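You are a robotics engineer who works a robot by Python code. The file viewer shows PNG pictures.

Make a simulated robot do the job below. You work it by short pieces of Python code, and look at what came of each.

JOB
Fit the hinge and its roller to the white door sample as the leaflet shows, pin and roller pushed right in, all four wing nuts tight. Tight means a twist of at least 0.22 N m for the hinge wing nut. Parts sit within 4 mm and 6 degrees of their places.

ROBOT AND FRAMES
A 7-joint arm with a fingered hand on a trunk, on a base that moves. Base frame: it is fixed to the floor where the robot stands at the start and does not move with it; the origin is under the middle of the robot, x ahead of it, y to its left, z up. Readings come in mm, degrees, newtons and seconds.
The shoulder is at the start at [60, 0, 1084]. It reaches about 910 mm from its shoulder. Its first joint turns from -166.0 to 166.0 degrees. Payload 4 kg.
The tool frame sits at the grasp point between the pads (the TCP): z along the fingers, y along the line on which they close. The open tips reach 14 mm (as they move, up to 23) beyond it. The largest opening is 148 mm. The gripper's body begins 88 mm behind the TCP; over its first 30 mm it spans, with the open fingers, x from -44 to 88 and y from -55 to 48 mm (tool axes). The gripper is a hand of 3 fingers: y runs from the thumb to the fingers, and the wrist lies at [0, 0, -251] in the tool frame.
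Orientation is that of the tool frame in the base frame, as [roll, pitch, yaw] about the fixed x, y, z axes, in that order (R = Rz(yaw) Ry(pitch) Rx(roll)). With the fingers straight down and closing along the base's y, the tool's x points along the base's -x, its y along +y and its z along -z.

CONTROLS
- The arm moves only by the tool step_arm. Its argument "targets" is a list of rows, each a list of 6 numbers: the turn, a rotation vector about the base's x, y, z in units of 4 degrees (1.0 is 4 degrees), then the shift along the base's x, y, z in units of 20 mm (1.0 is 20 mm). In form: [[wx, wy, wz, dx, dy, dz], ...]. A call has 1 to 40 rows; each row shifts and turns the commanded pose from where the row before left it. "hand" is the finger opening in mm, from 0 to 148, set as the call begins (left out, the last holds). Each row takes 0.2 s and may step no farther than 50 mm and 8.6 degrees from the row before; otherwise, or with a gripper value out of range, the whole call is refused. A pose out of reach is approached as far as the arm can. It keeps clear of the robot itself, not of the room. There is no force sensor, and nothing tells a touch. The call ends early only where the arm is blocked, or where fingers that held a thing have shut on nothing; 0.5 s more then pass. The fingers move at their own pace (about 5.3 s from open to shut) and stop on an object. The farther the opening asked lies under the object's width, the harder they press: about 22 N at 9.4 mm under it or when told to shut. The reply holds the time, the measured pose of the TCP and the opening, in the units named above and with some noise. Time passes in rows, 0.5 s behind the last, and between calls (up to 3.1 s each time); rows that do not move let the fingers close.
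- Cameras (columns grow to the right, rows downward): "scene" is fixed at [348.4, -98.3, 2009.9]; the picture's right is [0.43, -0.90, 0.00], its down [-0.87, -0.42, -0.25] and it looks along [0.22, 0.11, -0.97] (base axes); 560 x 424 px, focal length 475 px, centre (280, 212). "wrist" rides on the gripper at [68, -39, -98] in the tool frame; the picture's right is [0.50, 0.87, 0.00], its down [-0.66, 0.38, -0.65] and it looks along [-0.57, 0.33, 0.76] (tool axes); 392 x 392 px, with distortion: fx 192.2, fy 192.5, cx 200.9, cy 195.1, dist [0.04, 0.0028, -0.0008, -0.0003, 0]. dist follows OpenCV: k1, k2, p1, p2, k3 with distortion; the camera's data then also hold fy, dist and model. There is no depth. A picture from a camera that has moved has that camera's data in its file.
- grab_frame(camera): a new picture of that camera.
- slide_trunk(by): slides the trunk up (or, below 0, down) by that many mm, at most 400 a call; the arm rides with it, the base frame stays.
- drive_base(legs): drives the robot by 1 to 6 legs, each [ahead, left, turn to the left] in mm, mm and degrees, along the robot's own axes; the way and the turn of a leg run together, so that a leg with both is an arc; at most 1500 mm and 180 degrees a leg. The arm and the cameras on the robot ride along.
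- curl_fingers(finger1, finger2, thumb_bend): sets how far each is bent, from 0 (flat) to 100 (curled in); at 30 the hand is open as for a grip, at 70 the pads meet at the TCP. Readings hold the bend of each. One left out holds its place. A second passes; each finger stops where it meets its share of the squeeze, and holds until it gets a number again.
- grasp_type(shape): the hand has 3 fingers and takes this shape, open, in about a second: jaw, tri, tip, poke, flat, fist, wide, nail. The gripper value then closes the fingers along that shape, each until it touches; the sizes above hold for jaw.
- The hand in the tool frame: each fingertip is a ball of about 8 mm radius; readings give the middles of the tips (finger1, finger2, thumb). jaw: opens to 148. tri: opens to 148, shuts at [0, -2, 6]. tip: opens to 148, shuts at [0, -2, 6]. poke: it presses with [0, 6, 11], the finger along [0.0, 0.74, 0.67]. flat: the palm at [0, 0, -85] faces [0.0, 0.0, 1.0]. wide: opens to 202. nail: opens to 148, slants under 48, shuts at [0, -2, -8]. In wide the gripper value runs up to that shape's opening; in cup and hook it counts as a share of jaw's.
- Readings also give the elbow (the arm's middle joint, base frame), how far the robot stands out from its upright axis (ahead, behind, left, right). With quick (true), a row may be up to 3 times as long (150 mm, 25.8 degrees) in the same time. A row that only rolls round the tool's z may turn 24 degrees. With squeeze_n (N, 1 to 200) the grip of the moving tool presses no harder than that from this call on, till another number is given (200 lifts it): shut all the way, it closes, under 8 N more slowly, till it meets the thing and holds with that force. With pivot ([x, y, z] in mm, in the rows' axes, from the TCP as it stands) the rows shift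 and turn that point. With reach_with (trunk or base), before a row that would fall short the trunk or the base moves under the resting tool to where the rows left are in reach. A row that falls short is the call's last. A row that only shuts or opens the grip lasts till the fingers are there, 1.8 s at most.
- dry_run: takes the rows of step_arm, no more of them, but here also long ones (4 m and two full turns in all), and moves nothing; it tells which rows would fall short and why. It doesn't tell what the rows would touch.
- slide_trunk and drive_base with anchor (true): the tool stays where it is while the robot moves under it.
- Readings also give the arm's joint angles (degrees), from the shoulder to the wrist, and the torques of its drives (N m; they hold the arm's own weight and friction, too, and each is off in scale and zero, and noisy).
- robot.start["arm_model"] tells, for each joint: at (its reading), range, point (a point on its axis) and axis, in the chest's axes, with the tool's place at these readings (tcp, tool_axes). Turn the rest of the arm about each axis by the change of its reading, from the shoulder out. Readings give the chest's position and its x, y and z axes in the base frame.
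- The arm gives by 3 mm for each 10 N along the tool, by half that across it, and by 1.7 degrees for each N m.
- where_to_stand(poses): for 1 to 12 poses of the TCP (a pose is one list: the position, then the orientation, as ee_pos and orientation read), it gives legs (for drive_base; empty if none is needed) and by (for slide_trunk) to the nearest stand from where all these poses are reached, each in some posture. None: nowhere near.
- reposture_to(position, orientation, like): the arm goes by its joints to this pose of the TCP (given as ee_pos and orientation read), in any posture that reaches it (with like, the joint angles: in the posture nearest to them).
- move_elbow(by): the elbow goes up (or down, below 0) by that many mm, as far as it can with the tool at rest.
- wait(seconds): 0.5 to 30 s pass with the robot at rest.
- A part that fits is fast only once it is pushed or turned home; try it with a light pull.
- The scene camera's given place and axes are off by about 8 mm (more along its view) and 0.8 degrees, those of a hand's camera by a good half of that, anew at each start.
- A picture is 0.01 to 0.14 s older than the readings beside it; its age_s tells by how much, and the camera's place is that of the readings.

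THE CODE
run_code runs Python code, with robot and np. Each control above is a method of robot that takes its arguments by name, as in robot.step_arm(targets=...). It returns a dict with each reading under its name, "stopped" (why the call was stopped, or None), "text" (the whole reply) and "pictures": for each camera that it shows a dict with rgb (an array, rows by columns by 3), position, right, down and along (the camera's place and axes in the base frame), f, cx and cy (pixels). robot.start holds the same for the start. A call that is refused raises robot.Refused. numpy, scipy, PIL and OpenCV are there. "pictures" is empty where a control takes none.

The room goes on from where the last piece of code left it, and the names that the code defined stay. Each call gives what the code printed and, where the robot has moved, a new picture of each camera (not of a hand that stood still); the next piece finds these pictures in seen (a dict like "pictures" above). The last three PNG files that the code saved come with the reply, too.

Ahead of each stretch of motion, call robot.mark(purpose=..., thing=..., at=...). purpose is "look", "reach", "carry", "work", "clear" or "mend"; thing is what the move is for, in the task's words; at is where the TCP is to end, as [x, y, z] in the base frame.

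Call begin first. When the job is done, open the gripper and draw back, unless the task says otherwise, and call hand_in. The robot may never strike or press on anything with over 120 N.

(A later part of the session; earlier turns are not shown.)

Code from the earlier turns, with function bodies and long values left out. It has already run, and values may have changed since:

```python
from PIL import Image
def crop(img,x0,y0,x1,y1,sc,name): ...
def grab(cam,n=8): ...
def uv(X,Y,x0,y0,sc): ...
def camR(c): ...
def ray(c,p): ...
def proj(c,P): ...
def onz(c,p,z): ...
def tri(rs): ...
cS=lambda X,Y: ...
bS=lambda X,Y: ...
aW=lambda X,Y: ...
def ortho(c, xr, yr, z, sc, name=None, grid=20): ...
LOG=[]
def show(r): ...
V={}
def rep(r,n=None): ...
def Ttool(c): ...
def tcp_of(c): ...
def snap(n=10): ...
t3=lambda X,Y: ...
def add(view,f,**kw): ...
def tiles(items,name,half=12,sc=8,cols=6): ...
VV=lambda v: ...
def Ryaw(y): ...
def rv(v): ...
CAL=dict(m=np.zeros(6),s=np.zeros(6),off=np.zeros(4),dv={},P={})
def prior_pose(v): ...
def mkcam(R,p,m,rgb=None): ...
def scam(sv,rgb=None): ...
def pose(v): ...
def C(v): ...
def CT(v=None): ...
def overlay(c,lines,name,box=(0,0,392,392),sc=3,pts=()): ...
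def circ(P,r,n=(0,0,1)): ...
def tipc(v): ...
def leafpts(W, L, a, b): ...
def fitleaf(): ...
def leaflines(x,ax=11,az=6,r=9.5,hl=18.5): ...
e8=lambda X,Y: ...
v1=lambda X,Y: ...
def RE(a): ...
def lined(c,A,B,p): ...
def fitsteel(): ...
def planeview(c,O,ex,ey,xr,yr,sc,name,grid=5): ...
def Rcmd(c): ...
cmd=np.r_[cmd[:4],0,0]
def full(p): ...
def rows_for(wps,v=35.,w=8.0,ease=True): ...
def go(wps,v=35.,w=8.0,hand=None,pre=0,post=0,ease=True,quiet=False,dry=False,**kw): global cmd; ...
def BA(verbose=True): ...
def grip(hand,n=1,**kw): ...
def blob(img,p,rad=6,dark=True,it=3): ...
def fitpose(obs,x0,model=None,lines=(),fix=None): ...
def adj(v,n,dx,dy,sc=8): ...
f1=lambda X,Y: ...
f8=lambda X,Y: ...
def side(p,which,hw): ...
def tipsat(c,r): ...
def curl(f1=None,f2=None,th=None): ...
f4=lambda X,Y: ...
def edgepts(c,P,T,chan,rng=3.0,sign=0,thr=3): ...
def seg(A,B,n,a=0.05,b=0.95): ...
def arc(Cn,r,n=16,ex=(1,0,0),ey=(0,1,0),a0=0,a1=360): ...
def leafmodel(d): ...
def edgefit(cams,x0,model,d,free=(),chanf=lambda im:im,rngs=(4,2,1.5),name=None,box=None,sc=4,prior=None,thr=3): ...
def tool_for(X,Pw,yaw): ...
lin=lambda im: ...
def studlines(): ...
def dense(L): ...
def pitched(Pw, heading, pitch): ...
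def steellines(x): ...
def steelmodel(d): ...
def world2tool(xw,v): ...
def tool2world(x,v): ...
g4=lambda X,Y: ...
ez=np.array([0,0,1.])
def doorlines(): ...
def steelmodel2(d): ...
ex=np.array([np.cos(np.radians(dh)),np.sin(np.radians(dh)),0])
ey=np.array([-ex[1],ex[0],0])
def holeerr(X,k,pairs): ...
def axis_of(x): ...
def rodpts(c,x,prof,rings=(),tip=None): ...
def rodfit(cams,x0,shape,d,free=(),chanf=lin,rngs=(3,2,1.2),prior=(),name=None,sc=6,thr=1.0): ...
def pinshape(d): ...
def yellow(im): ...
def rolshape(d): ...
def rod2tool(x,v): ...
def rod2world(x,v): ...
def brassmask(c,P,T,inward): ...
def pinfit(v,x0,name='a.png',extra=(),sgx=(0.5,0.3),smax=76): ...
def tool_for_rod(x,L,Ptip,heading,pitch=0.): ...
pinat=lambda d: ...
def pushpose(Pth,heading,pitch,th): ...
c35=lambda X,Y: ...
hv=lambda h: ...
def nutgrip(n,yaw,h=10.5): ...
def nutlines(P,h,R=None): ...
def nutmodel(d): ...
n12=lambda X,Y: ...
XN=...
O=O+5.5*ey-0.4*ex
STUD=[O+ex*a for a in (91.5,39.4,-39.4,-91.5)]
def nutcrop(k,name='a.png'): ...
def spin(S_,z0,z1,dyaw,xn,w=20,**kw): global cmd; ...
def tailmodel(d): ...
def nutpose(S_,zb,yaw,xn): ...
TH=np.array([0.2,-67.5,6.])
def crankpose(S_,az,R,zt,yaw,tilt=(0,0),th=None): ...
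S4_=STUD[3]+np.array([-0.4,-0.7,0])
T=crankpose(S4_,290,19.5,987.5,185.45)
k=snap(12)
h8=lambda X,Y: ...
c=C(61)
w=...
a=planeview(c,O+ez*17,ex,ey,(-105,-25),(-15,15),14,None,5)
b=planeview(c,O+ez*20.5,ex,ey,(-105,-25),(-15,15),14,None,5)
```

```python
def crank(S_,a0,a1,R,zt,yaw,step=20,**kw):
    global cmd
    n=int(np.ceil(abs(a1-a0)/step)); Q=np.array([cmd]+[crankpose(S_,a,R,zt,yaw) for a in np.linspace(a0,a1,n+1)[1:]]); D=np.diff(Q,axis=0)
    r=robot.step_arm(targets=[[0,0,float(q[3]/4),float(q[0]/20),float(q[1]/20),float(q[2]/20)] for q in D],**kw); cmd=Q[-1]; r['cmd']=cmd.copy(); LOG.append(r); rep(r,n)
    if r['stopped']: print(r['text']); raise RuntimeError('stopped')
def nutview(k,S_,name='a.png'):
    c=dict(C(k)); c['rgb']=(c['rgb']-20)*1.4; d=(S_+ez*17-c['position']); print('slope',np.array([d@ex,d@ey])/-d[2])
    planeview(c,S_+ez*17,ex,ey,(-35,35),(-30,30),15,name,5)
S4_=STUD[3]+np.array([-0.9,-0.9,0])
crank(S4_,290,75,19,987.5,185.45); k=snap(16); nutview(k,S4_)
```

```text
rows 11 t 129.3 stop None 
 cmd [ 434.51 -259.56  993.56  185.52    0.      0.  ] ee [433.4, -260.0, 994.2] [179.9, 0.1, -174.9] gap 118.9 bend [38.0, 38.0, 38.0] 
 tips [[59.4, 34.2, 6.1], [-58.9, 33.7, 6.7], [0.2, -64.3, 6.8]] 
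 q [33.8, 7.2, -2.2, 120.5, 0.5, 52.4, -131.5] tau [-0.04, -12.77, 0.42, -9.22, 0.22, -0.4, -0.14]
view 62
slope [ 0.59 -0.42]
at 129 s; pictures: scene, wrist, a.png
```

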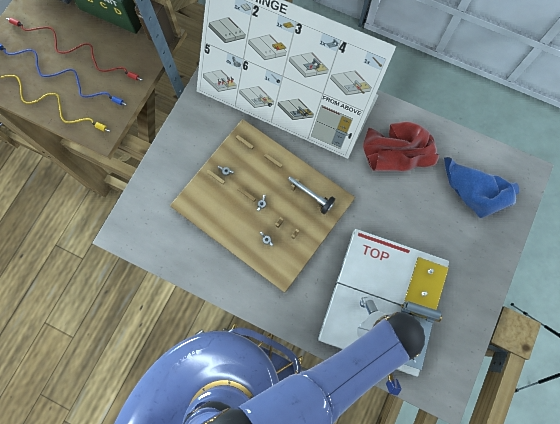

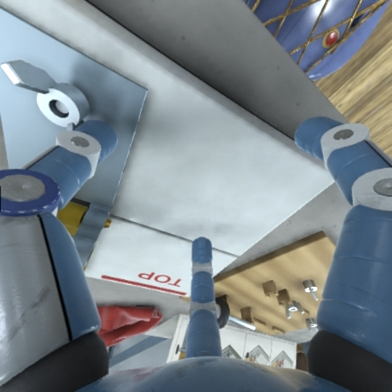

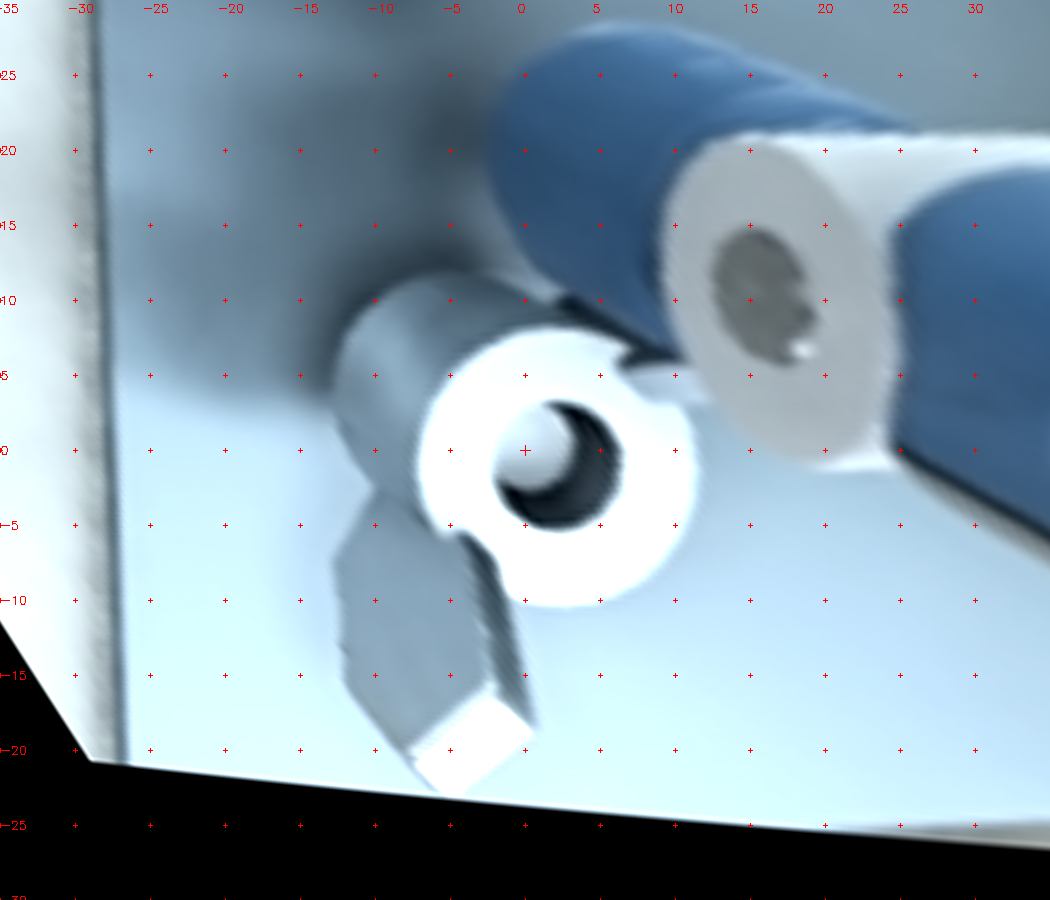

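```python
crank(S4_,75,-70,19,987.5,185.45); k=snap(16); nutview(k,S4_)
def profile(k,S_):
    c=C(k); d=(S_+ez*17-c['position']); u=np.r_[d[:2],0]; sl=np.linalg.norm(u)/-d[2]; u/=np.linalg.norm(u)
    c=dict(c); c['rgb']=(c['rgb']-10)*1.6
    return planeview(c,S_+ez*17,u,np.cross(ez,u),(-10,16),(-7,7),36,None,1),sl
a,s1=profile(61,S4_); b,s2=profile(k,S4_); print(s1,s2); Image.fromarray(np.vstack([a,b])).save('b.png')
```

```text
rows 8 t 131.4 stop None 
 cmd [ 436.1  -295.77  993.56  185.52    0.      0.  ] ee [435.8, -295.1, 993.0] [179.8, 0.3, -174.4] gap 120.2 bend [38.0, 38.0, 37.0] 
 tips [[59.4, 34.2, 6.1], [-58.9, 33.7, 6.7], [-0.6, -69.8, 6.3]] 
 q [36.8, 10.8, -3.7, 115.8, 1.2, 53.4, -136.8] tau [1.12, -14.94, -0.73, -7.14, -0.3, 0.21, 0.04]
view 63
slope [ 0.6  -0.07]
0.5998638118947447 0.6089092155111395
at 132 s; pictures: scene, wrist, a.png, b.png
```

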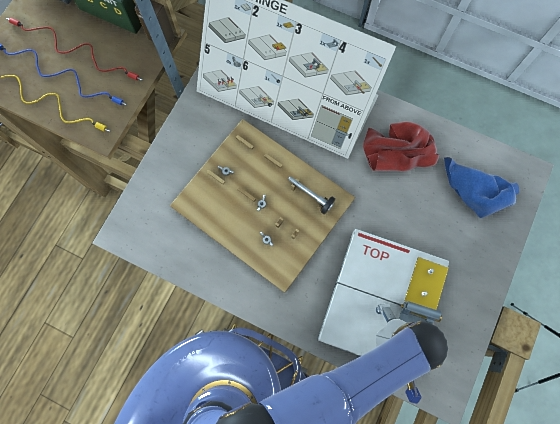

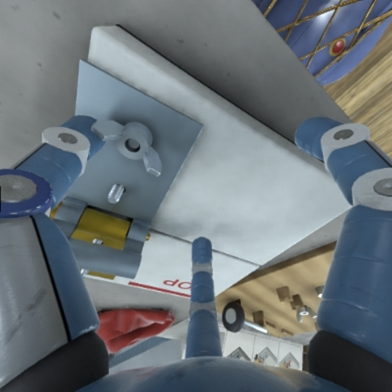

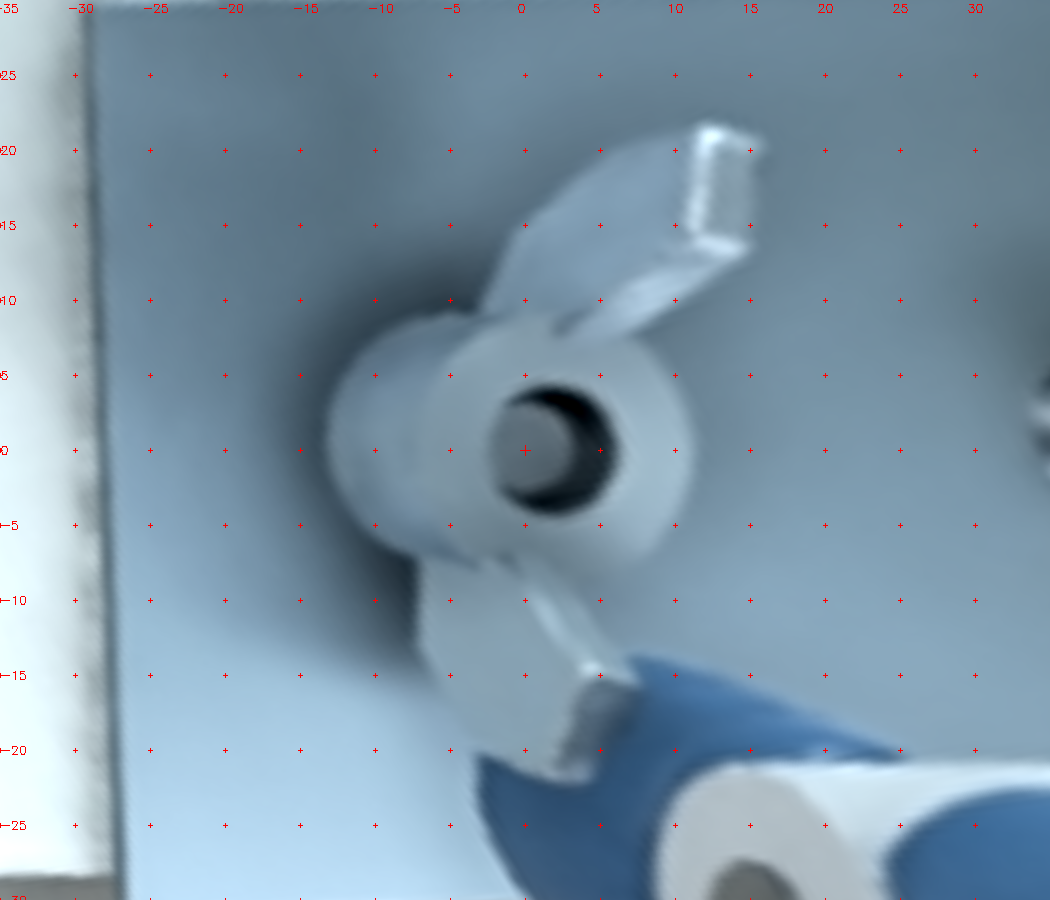

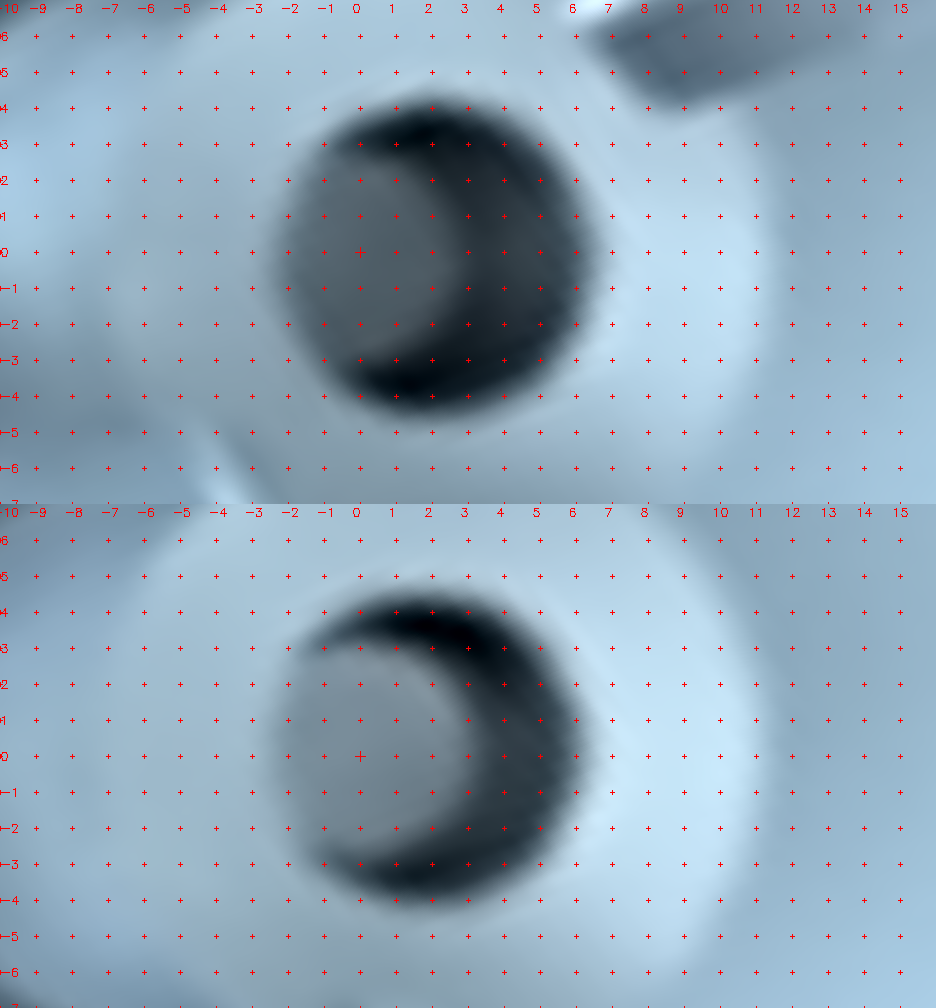

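```python
crank(S4_,290,-70,19,987.,185.45); k=snap(16); nutview(k,S4_)
a,s1=profile(63,S4_); b,s2=profile(k,S4_); print(s1,s2); Image.fromarray(np.vstack([a,b])).save('b.png')
```

```text
rows 18 t 135.6 stop None 
 cmd [ 436.1  -295.77  993.06  185.52    0.      0.  ] ee [435.0, -295.1, 992.4] [179.9, 0.3, -174.4] gap 120.7 bend [38.0, 38.0, 37.0] 
 tips [[59.4, 34.2, 6.1], [-58.9, 33.7, 6.7], [-0.1, -71.1, 6.0]] 
 q [37.0, 10.9, -3.4, 115.8, 1.1, 53.3, -136.7] tau [1.34, -14.42, -1.02, -7.36, -0.41, 0.16, 0.05]
view 64
slope [ 0.61 -0.07]
0.6089092155111395 0.6121973724886224
at 136 s; pictures: scene, wrist, a.png, b.png
```

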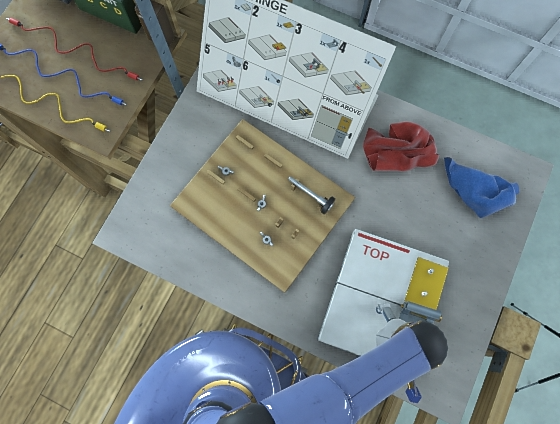

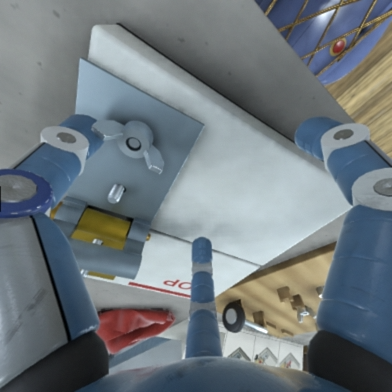

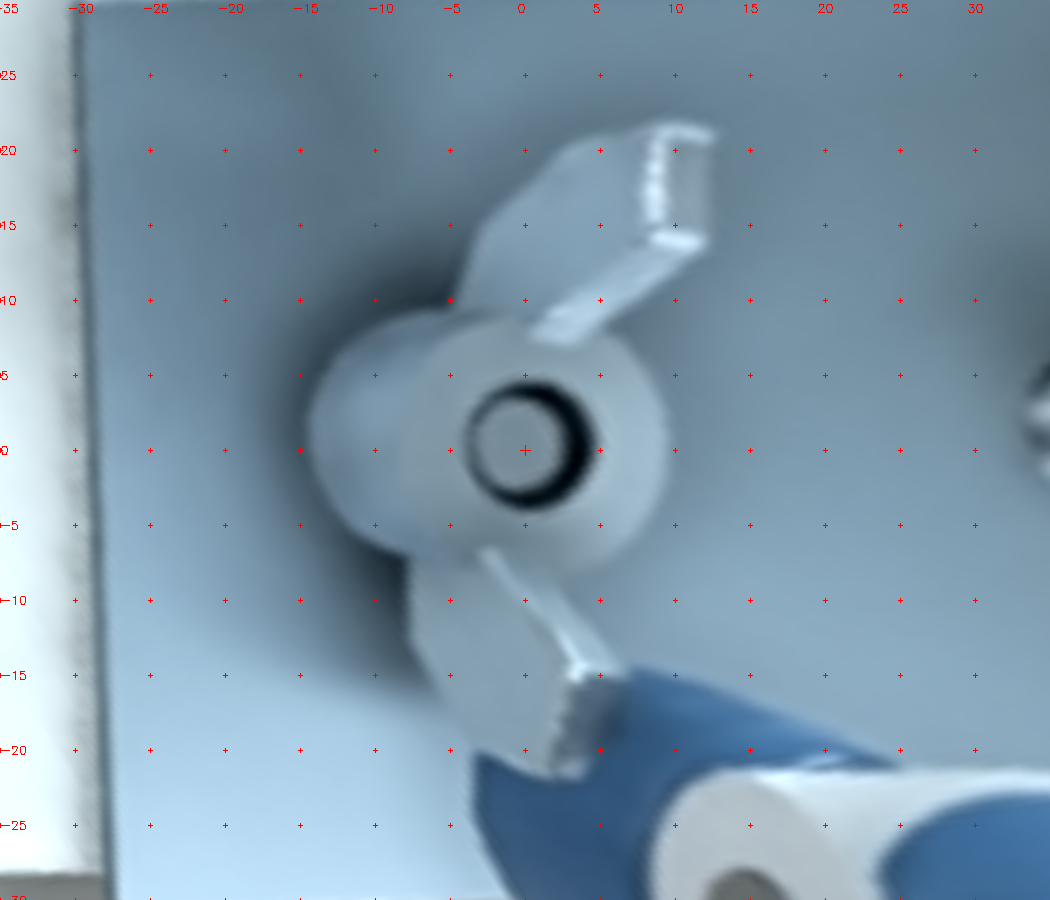

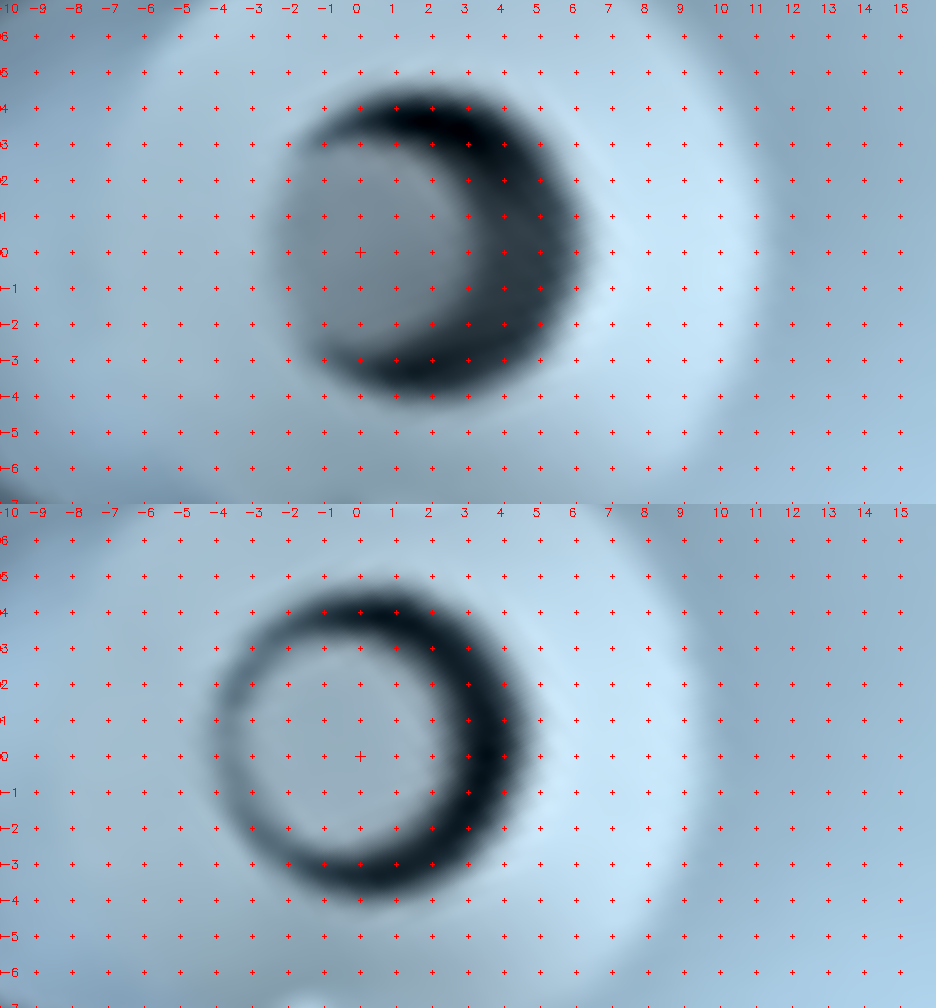

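```python
import inspect
k=snap(10)
from PIL import Image
crop(V[k]['rgb'],0,0,392,392,3,'a.png')
nutview(k,S4_,'b.png')
s=grab('scene',6)
crop(s['rgb'],0,0,560,424,2,'c.png')
print(LOG[-1]['text'])
print(TH)
```

```text
view 65
slope [ 0.61 -0.07]
time: 135.6
ee_pos: [435.0, -295.1, 992.4]
orientation: [179.9, 0.3, -174.4]
finger_gap: 120.7
shape: jaw
bend: [38.0, 38.0, 37.0]
fingertips: [[59.4, 34.2, 6.1], [-58.9, 33.7, 6.7], [-0.1, -71.1, 6.0]]
joint angles: [37.0, 10.9, -3.4, 115.8, 1.1, 53.3, -136.7]
joint torques: [1.34, -14.42, -1.02, -7.36, -0.41, 0.16, 0.05]
elbow: [224.2, -113.6, 1407.1]
joints allow a turn about the tool's z of: [360.0, -40.0]
trunk travel left (down, up): [-519.0, 71.0]
robot x, y, heading: [85.9, -48.6, -0.2]
stands out: [425.0, 340.0, 312.0, 329.0]
chest position: [84.0, -49.5, 1083.4]
chest axes: [[1.0, -0.0019, -0.0002], [0.0019, 1.0, -0.0001], [0.0002, 0.0001, 1.0]]
[  0.2 -67.5   6. ]
at 136 s; pictures: a.png, b.png, c.png
```

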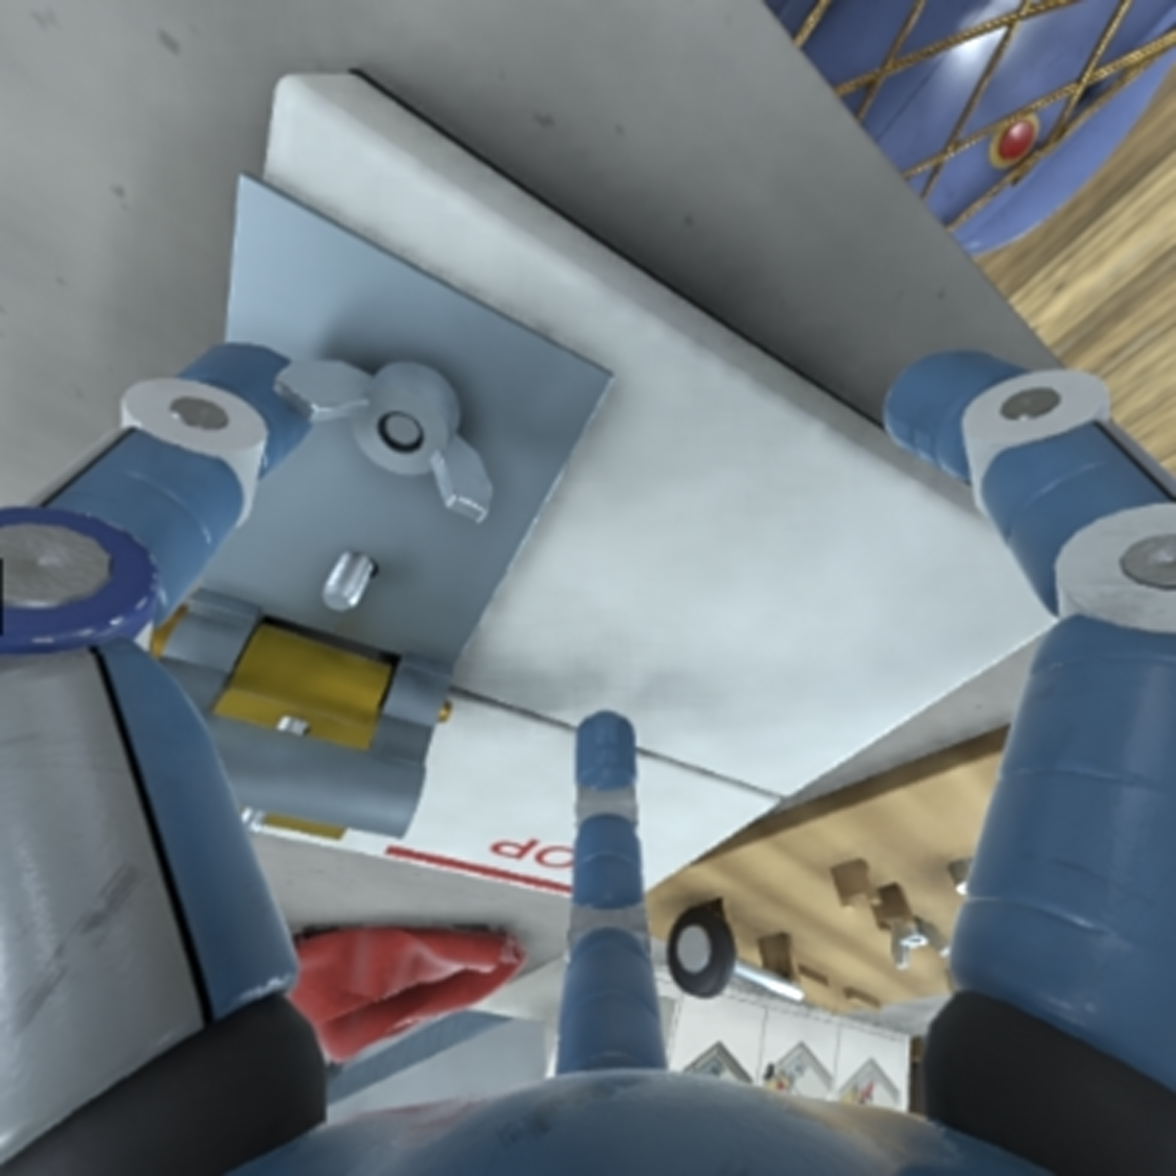

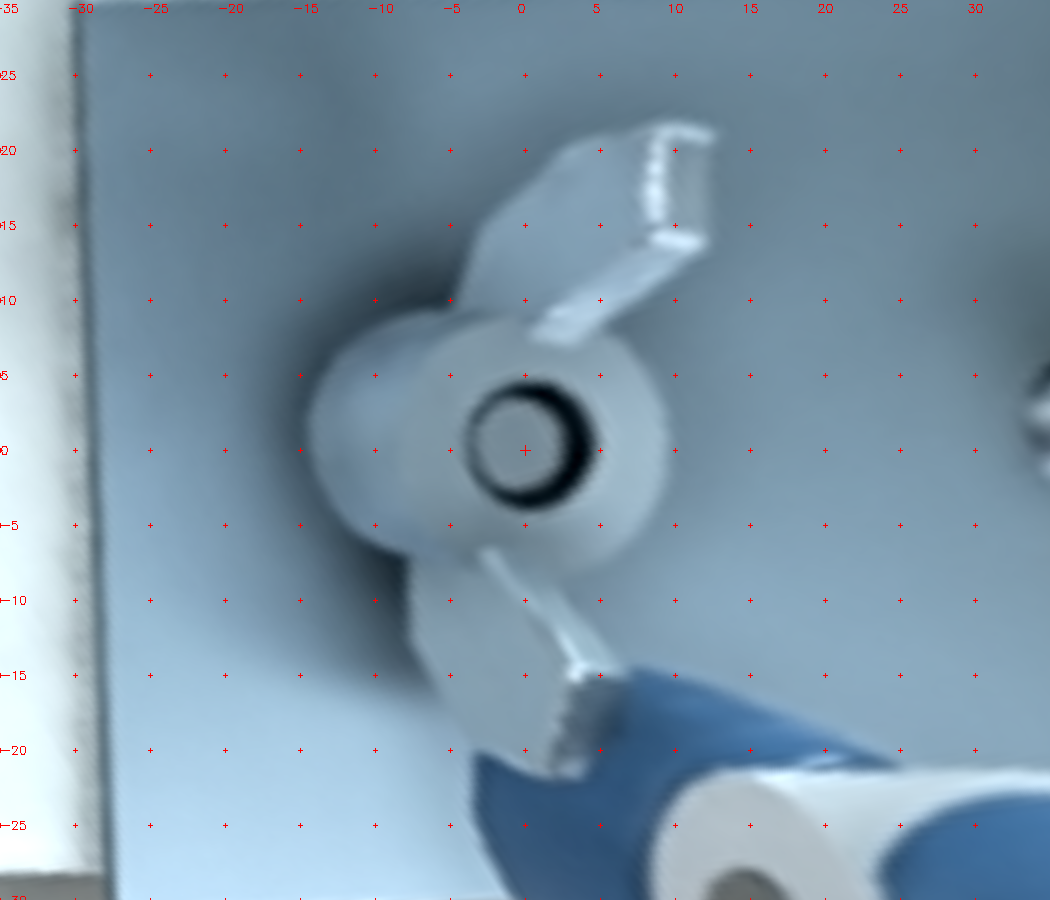

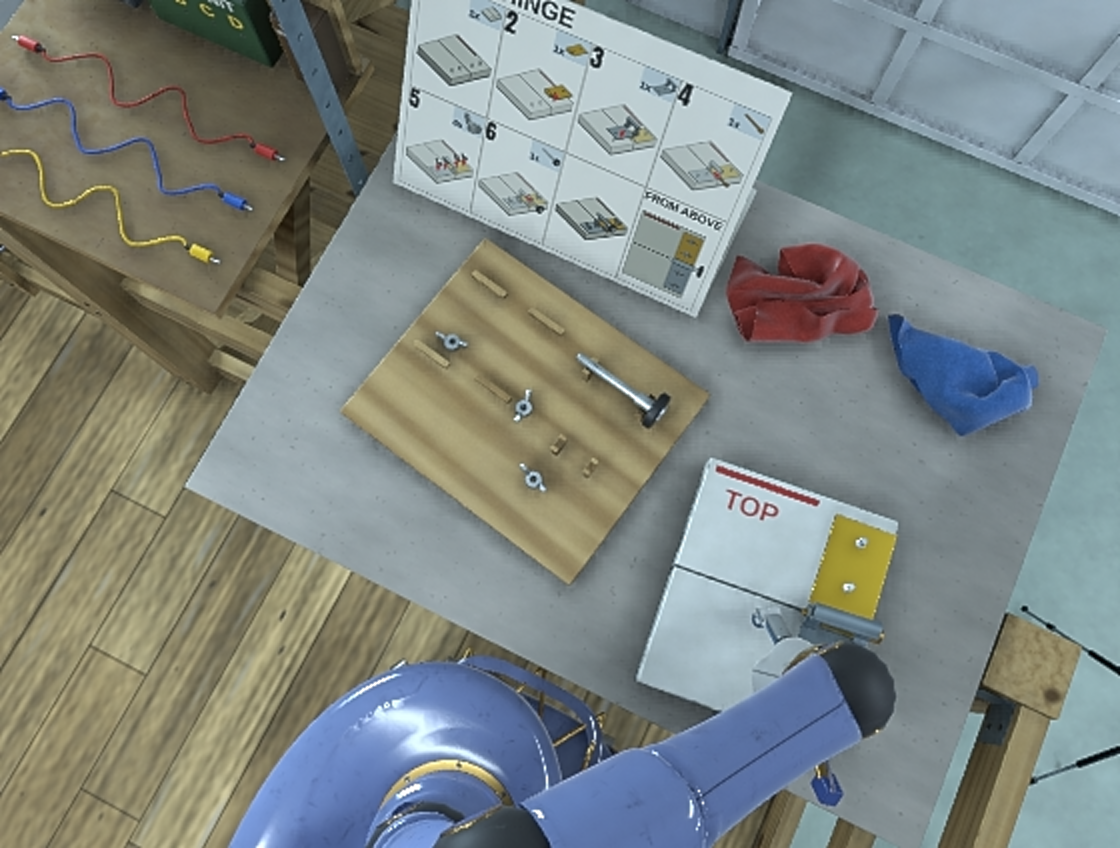

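```python
U=np.array([[np.cos(np.radians(a)),np.sin(np.radians(a))] for a in (30,150,-90)]); W_=np.c_[-U[:,1],U[:,0]]
def tipstate(r):
    T=np.array(r['fingertips']); return np.c_[(T[:,:2]*U).sum(1),(T[:,:2]*W_).sum(1),T[:,2]]
for i,r in enumerate(LOG):
    print(i,r['time'],r.get('shape'),r['bend'],np.round(tipstate(r),1).tolist(),r['joint torques'][4:])
```

```text
11.9 jaw [59.0, 59.0, 59.0] [[29.1, 0.3, 5.9], [29.1, -0.0, 6.2], [29.1, 0.6, 6.1]] [0.01, -0.21, -0.03]
6 13.3 jaw [64.0, 62.0, 63.0] [[18.2, 0.8, 6.6], [20.6, -0.8, 7.2], [20.4, -0.1, 4.7]] [0.14, -0.1, -0.04]
7 14.4 jaw [71.0, 71.0, 65.0] [[7.2, -1.1, 2.8], [8.5, 1.5, 0.9], [12.1, -0.0, 3.1]] [-0.08, -0.09, 0.0]
8 17.9 jaw [45.0, 45.0, 45.0] [[54.1, -0.4, 5.5], [53.6, -0.9, 5.0], [55.4, 0.2, 5.9]] [0.12, 0.05, -0.03]
9 19.0 jaw [45.0, 45.0, 45.0] [[54.1, -0.4, 5.5], [53.6, -0.9, 5.0], [55.4, 0.2, 5.9]] [0.12, -0.08, 0.0]
10 20.3 jaw [64.0, 66.0, 57.0] [[22.1, 1.1, 1.8], [19.3, 0.8, 1.4], [24.5, 0.5, 2.5]] [0.1, -0.06, -0.05]
11 21.6 jaw [50.0, 51.0, 48.0] [[45.0, 0.3, 5.6], [43.3, -0.8, 6.5], [49.2, 0.5, 6.0]] [0.35, -0.1, -0.02]
12 23.6 jaw [46.0, 46.0, 46.0] [[52.5, -0.3, 6.2], [51.9, -0.4, 5.7], [52.4, 0.6, 5.5]] [0.11, 0.06, -0.01]
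13 24.3 jaw [47.0, 48.0, 47.0] [[49.6, 0.7, 6.3], [50.0, -0.0, 4.9], [50.1, 0.1, 6.5]] [0.09, 0.01, -0.04]
14 25.3 fingers [48.0, 49.0, 50.0] [[47.6, 0.4, 6.3], [47.0, -0.4, 6.3], [46.1, -0.3, 6.4]] [-0.16, -0.11, -0.01]
15 26.5 fingers [54.0, 51.0, 55.0] [[38.5, -0.3, 5.1], [43.4, -0.4, 6.5], [34.4, -0.6, 5.6]] [0.11, 0.01, -0.03]
16 27.4 jaw [47.0, 47.0, 46.0] [[51.2, 1.0, 5.4], [50.7, -0.6, 5.8], [51.7, 0.2, 5.3]] [0.1, 0.0, -0.03]
17 28.3 jaw [46.0, 46.0, 46.0] [[51.5, 0.2, 6.1], [51.7, 0.4, 6.6], [51.7, 0.2, 5.3]] [0.17, 0.0, 0.0]
18 29.2 fingers [47.0, 48.0, 52.0] [[51.7, 2.1, 6.8], [47.8, -0.8, 6.1], [42.0, -0.3, 5.9]] [-0.13, -0.15, 0.05]
19 30.3 fingers [46.0, 49.0, 53.0] [[52.0, 2.2, 5.9], [46.5, -0.7, 5.7], [40.2, -0.7, 5.6]] [0.16, 0.0, -0.01]
20 31.2 fingers [46.0, 49.0, 53.0] [[52.0, 2.2, 5.9], [46.5, -0.7, 5.7], [40.2, -0.7, 5.6]] [0.2, 0.0, -0.06]
21 32.8 fingers [46.0, 49.0, 53.0] [[52.1, 3.5, 5.8], [46.5, -0.7, 5.7], [40.2, -0.7, 5.6]] [0.35, -0.03, -0.06]
22 33.5 fingers [46.0, 49.0, 53.0] [[52.1, 3.5, 5.8], [46.8, 0.2, 5.9], [40.2, -0.7, 5.6]] [0.62, 0.02, -0.07]
23 34.8 fingers [45.0, 49.0, 54.0] [[54.6, 4.0, 5.8], [46.6, -0.8, 6.7], [38.8, 0.7, 6.6]] [0.1, -0.09, -0.03]
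24 40.4 fingers [45.0, 49.0, 54.0] [[54.6, 4.0, 5.8], [46.6, -0.8, 6.7], [38.8, 0.7, 6.6]] [-0.06, 0.02, 0.0]
25 42.1 fingers [45.0, 49.0, 54.0] [[54.6, 4.0, 5.8], [46.6, -0.8, 6.7], [38.8, 0.7, 6.6]] [-0.12, 0.02, -0.01]
26 43.1 fingers [45.0, 49.0, 54.0] [[54.6, 4.0, 5.8], [46.6, -0.8, 6.7], [38.8, 0.7, 6.6]] [0.02, 0.02, -0.03]
27 43.8 fingers [45.0, 49.0, 54.0] [[54.6, 4.0, 5.8], [46.6, -0.8, 6.7], [38.8, 0.7, 6.6]] [-0.04, 0.04, -0.07]
28 45.3 jaw [44.0, 45.0, 44.0] [[56.2, -0.6, 5.3], [54.2, 0.3, 6.1], [52.7, 0.2, 6.0]] [-0.02, 0.04, -0.03]
29 52.0 jaw [57.0, 58.0, 58.0] [[30.9, 0.2, 5.6], [30.7, -0.8, 4.2], [30.8, -0.1, 5.8]] [0.52, -0.12, -0.04]
30 53.4 jaw [57.0, 58.0, 58.0] [[31.7, 1.0, 6.3], [30.7, -0.8, 4.2], [30.8, -0.1, 5.8]] [0.61, -0.14, -0.02]
31 54.6 fingers [57.0, 57.0, 69.0] [[32.8, 3.4, 6.4], [30.6, -1.3, 6.5], [9.9, -0.0, 5.7]] [0.37, -0.07, -0.08]
32 55.6 fingers [56.0, 57.0, 70.0] [[33.1, 2.6, 6.3], [31.8, -1.9, 6.1], [8.6, 0.1, 6.0]] [0.77, -0.15, -0.06]
33 61.2 fingers [56.0, 57.0, 70.0] [[33.1, 2.6, 6.3], [33.5, -3.3, 5.6], [8.6, 0.1, 6.0]] [-0.46, 0.58, -0.08]
34 62.7 fingers [56.0, 57.0, 70.0] [[33.1, 2.6, 6.3], [33.5, -3.3, 5.6], [8.6, 0.1, 6.0]] [-0.6, 0.46, 0.0]
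35 63.7 fingers [56.0, 57.0, 70.0] [[33.1, 2.6, 6.3], [32.2, -2.1, 6.4], [8.6, 0.1, 6.0]] [-0.46, 0.4, -0.04]
36 64.9 fingers [56.0, 57.0, 70.0] [[33.1, 2.6, 6.3], [32.2, -2.1, 6.4], [8.6, 0.1, 6.0]] [-0.39, 0.33, 0.0]
37 66.0 fingers [57.0, 58.0, 60.0] [[31.7, 0.4, 6.3], [31.2, -0.5, 5.7], [27.9, -0.8, 6.9]] [-0.67, 0.65, -0.04]
38 67.5 fingers [57.0, 58.0, 46.0] [[31.1, 0.3, 5.8], [30.9, 1.3, 6.3], [51.1, 0.2, 5.6]] [-0.25, 0.28, -0.06]
39 70.6 fingers [57.0, 58.0, 46.0] [[31.1, 0.3, 5.8], [30.9, 1.3, 6.3], [51.1, 0.2, 5.6]] [0.13, 0.1, -0.06]
40 71.6 fingers [57.0, 58.0, 46.0] [[31.1, 0.3, 5.8], [30.9, 1.3, 6.3], [51.1, 0.2, 5.6]] [-0.08, -0.02, 0.0]
41 72.9 fingers [68.0, 67.0, 50.0] [[12.6, -0.4, 5.1], [13.6, -0.7, 5.4], [44.7, 0.1, 6.1]] [0.02, 0.0, -0.01]
42 73.7 fingers [69.0, 69.0, 51.0] [[11.4, -0.3, 5.0], [11.6, 0.3, 4.8], [44.7, 0.1, 6.1]] [0.14, 0.06, 0.0]
43 74.5 fingers [68.0, 68.0, 54.0] [[12.1, 0.3, 5.1], [11.4, -0.6, 5.2], [36.3, 0.3, 5.1]] [0.07, 0.0, -0.03]
44 75.4 fingers [68.0, 68.0, 54.0] [[12.1, 0.3, 5.1], [11.4, -0.6, 5.2], [34.9, -0.1, 4.2]] [0.02, 0.07, -0.04]
45 79.5 fingers [68.0, 68.0, 54.0] [[12.1, 0.3, 5.1], [11.4, -0.6, 5.2], [34.9, -0.1, 4.2]] [-0.04, -0.03, -0.01]
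46 80.5 fingers [68.0, 68.0, 54.0] [[12.1, 0.3, 5.1], [11.4, -0.6, 5.2], [34.9, -0.1, 4.2]] [0.11, -0.04, -0.03]
47 81.5 fingers [68.0, 68.0, 54.0] [[12.1, 0.3, 5.1], [11.4, -0.6, 5.2], [34.9, -0.1, 4.2]] [0.08, -0.02, 0.0]
48 82.9 fingers [68.0, 68.0, 54.0] [[12.1, 0.3, 5.1], [11.4, -0.6, 5.2], [34.9, -0.1, 4.2]] [0.12, -0.02, -0.06]
49 84.1 fingers [62.0, 62.0, 52.0] [[23.3, -1.4, 6.7], [24.2, -0.6, 6.3], [41.7, -0.1, 5.7]] [0.26, 0.09, -0.04]
50 86.2 fingers [61.0, 61.0, 52.0] [[24.9, -0.2, 6.8], [24.0, -1.2, 5.3], [41.7, -0.1, 5.7]] [0.33, 0.08, -0.02]
51 87.3 fingers [61.0, 61.0, 60.0] [[24.9, -0.2, 6.8], [24.0, -1.2, 5.3], [30.6, -0.7, 8.1]] [1.34, 0.93, 0.0]
52 88.4 fingers [61.0, 61.0, 59.0] [[24.9, -0.2, 6.8], [24.0, -1.2, 5.3], [35.2, 0.5, 9.6]] [2.4, 1.73, 0.06]
53 89.8 fingers [61.0, 61.0, 63.0] [[24.9, -0.2, 6.8], [24.0, -1.2, 5.3], [23.5, 0.8, 6.8]] [0.0, -0.02, -0.03]
54 91.0 fingers [65.0, 64.0, 57.0] [[15.7, -0.5, 8.1], [17.0, 0.9, 7.8], [32.0, -0.3, 6.2]] [-0.09, 0.01, -0.04]
55 91.9 fingers [65.0, 64.0, 57.0] [[14.5, -0.4, 8.9], [17.0, 0.6, 10.1], [32.0, -0.3, 6.2]] [-0.32, 0.11, -0.07]
56 93.0 fingers [64.0, 64.0, 66.0] [[16.7, 1.2, 8.8], [16.0, 0.0, 8.7], [15.5, -0.0, 6.0]] [-0.16, 0.09, -0.04]
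57 93.8 fingers [63.0, 63.0, 66.0] [[16.7, 1.2, 8.8], [17.9, -0.8, 9.6], [15.5, -0.0, 6.0]] [-0.08, -0.01, -0.01]
58 94.7 jaw [70.0, 70.0, 70.0] [[10.0, 0.5, 6.7], [6.6, -0.5, 5.7], [7.4, -0.4, 6.0]] [0.06, 0.04, -0.05]
59 96.0 jaw [70.0, 71.0, 69.0] [[6.6, -2.3, 6.3], [5.3, 3.0, 6.2], [11.1, 0.7, 5.9]] [1.7, 1.0, -0.03]
60 97.3 jaw [71.0, 71.0, 68.0] [[5.1, -5.0, 5.0], [4.8, 7.3, 5.0], [12.9, -0.0, 7.3]] [3.84, 1.88, -0.1]
61 98.6 jaw [70.0, 69.0, 69.0] [[7.1, 1.2, 7.2], [9.9, -1.7, 7.1], [8.2, -0.0, 5.4]] [0.0, -0.02, -0.02]
62 102.2 jaw [63.0, 62.0, 62.0] [[22.3, -0.0, 6.3], [22.0, 0.6, 6.6], [22.8, -0.0, 6.7]] [-0.01, 0.01, -0.05]
63 103.3 jaw [63.0, 62.0, 62.0] [[22.3, -0.0, 6.3], [22.0, 0.6, 6.6], [22.8, -0.0, 6.7]] [0.13, 0.02, -0.02]
64 105.0 jaw [67.0, 67.0, 66.0] [[14.4, 0.3, 6.5], [13.5, -0.3, 5.6], [15.1, -0.2, 5.6]] [0.34, 0.15, -0.05]
65 105.9 jaw [67.0, 67.0, 66.0] [[14.4, 0.3, 6.5], [13.1, -0.7, 5.6], [15.1, -0.2, 5.6]] [0.02, 0.09, -0.05]
66 110.1 jaw [67.0, 67.0, 66.0] [[14.4, 0.3, 6.5], [13.7, 1.0, 5.5], [16.1, -0.6, 6.2]] [-0.04, -0.05, 0.01]
67 111.4 jaw [67.0, 67.0, 66.0] [[14.2, -0.6, 5.9], [13.7, 1.0, 5.5], [16.1, -0.6, 6.2]] [0.04, 0.0, -0.01]
68 113.2 jaw [67.0, 67.0, 66.0] [[14.2, -0.6, 5.9], [13.7, 1.0, 5.5], [16.1, -0.6, 6.2]] [-0.02, -0.05, 0.0]
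69 115.7 jaw [67.0, 67.0, 66.0] [[14.2, -0.6, 5.9], [13.7, 1.0, 5.5], [16.1, -0.6, 6.2]] [0.04, 0.34, -0.06]
70 116.7 jaw [67.0, 67.0, 66.0] [[13.8, -0.1, 5.8], [13.7, 1.0, 5.5], [14.3, -0.3, 5.9]] [0.15, -0.07, 0.0]
71 117.7 jaw [67.0, 67.0, 66.0] [[13.8, -0.1, 5.8], [13.7, 1.0, 5.5], [14.3, -0.3, 5.9]] [0.39, 0.12, 0.0]
72 118.6 jaw [67.0, 67.0, 66.0] [[13.4, -0.7, 5.3], [13.4, 0.8, 6.0], [16.1, -0.3, 6.0]] [0.43, 0.45, -0.02]
73 119.6 jaw [66.0, 67.0, 66.0] [[14.6, -0.9, 6.3], [12.9, -0.5, 5.6], [15.1, -0.1, 6.4]] [1.14, 0.21, -0.01]
74 126.6 jaw [38.0, 38.0, 38.0] [[68.5, -0.1, 6.1], [67.9, 0.3, 6.7], [67.3, -0.2, 6.4]] [0.02, -0.04, 0.0]
75 129.3 jaw [38.0, 38.0, 38.0] [[68.5, -0.1, 6.1], [67.9, 0.3, 6.7], [64.3, 0.2, 6.8]] [0.22, -0.4, -0.14]
76 131.4 jaw [38.0, 38.0, 37.0] [[68.5, -0.1, 6.1], [67.9, 0.3, 6.7], [69.8, -0.6, 6.3]] [-0.3, 0.21, 0.04]
77 135.6 jaw [38.0, 38.0, 37.0] [[68.5, -0.1, 6.1], [67.9, 0.3, 6.7], [71.1, -0.1, 6.0]] [-0.41, 0.16, 0.05]
at 136 s; pictures: none, as the robot has not moved
```

```python
S4_=S4_+0.3*ex+0.3*ey
XN1=np.array([1.1,0.6,17.0])
p=nutpose(S4_,971.8,205,XN1); print(p)
robot.mark(purpose="reach",thing="wing nut on the near outer stud",at=[float(x) for x in p[:3]])
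go([p],v=5,w=3,hand=28,post=2)
k=snap(8); crop(V[k]['rgb'],100,90,300,290,5,'a.png')
```

```text
[ 437.33 -344.88  988.86  205.07    0.      0.  ]
rows 14 t 138.8 stop None 
 cmd [ 437.33 -344.88  988.86  205.07    0.      0.  ] ee [434.0, -345.9, 988.0] [180.0, 0.3, -155.0] gap 29.1 bend [63.0, 63.0, 62.0] 
 tips [[18.6, 10.4, 6.0], [-19.3, 11.3, 5.4], [-0.1, -22.2, 6.6]] 
 q [43.4, 16.2, -2.4, 109.2, 1.2, 54.5, -161.4] tau [-0.72, -16.64, 0.05, -8.54, -0.02, -0.04, 0.01]
view 66
at 139 s; pictures: scene, wrist, a.png
```

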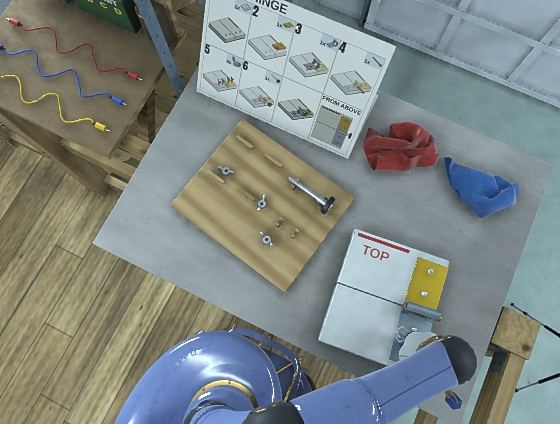

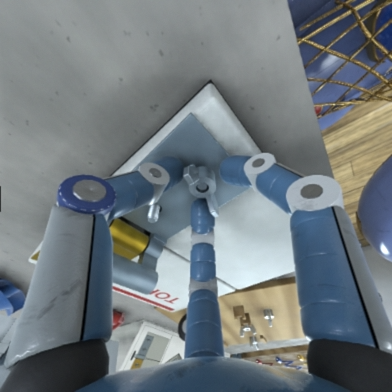

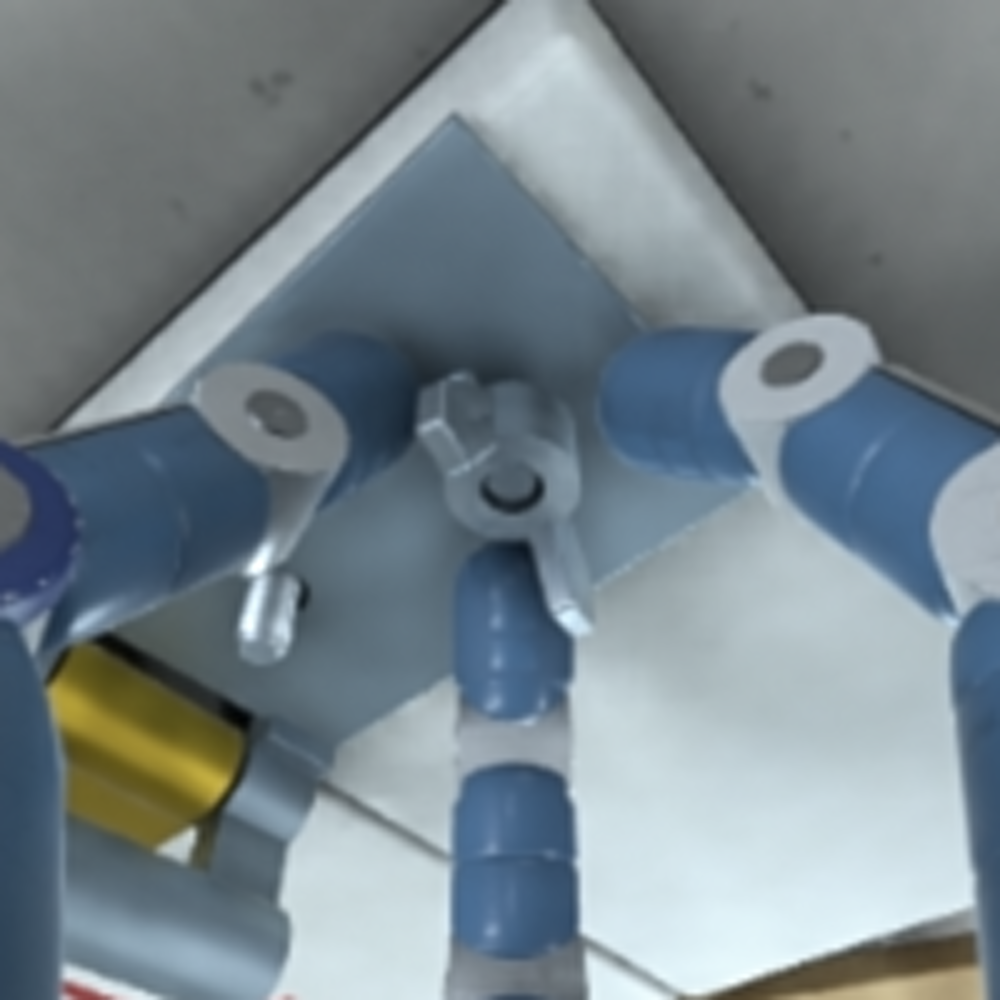

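```python
b=blob(V[66]['rgb'],[202.3,187],9); print(b, onz(CT(66),[202.3,186.6],3.4), onz(C(66),[202.3,186.6],985.4))
robot.mark(purpose="work",thing="wing nut on the near outer stud",at=[float(x) for x in cmd[:3]])
grip(0,squeeze_n=22)
k=snap(8); crop(V[k]['rgb'],100,90,300,290,5,'a.png')
spin(S4_,971.8,971.5,-120,XN1)
k=snap(8); crop(V[k]['rgb'],100,90,300,290,5,'b.png')
```

```text
[202.3  189.29] [ 1.   -0.22  3.4 ] [ 435.88 -346.    985.4 ]
rows 1 t 140.3 stop None 
 cmd [ 437.33 -344.88  988.86  205.07    0.      0.  ] ee [435.7, -344.0, 987.5] [180.0, 0.3, -155.0] gap 15.9 bend [67.0, 67.0, 66.0] 
 tips [[12.5, 6.7, 5.8], [-11.6, 6.5, 5.5], [-0.6, -14.3, 4.7]] 
 q [43.3, 16.2, -2.3, 109.3, 1.2, 54.4, -161.4] tau [1.3, -17.67, -0.93, -8.96, -0.48, -0.05, -0.01]
view 67
rows 6 t 142.0 stop None 
 cmd [ 435.39 -345.85  988.56   85.07    0.      0.  ] ee [434.7, -346.0, 987.7] [179.8, 0.0, 84.7] gap 15.1 bend [67.0, 68.0, 66.0] 
 tips [[12.6, 7.1, 5.1], [-11.0, 6.0, 5.5], [0.6, -12.5, 3.4]] 
 q [27.4, 17.1, -21.0, 109.4, 7.4, 54.6, -46.7] tau [-0.28, -17.75, -1.22, -7.96, -0.25, 0.36, 0.02]
view 68
at 142 s; pictures: scene, wrist, a.png, b.png
```

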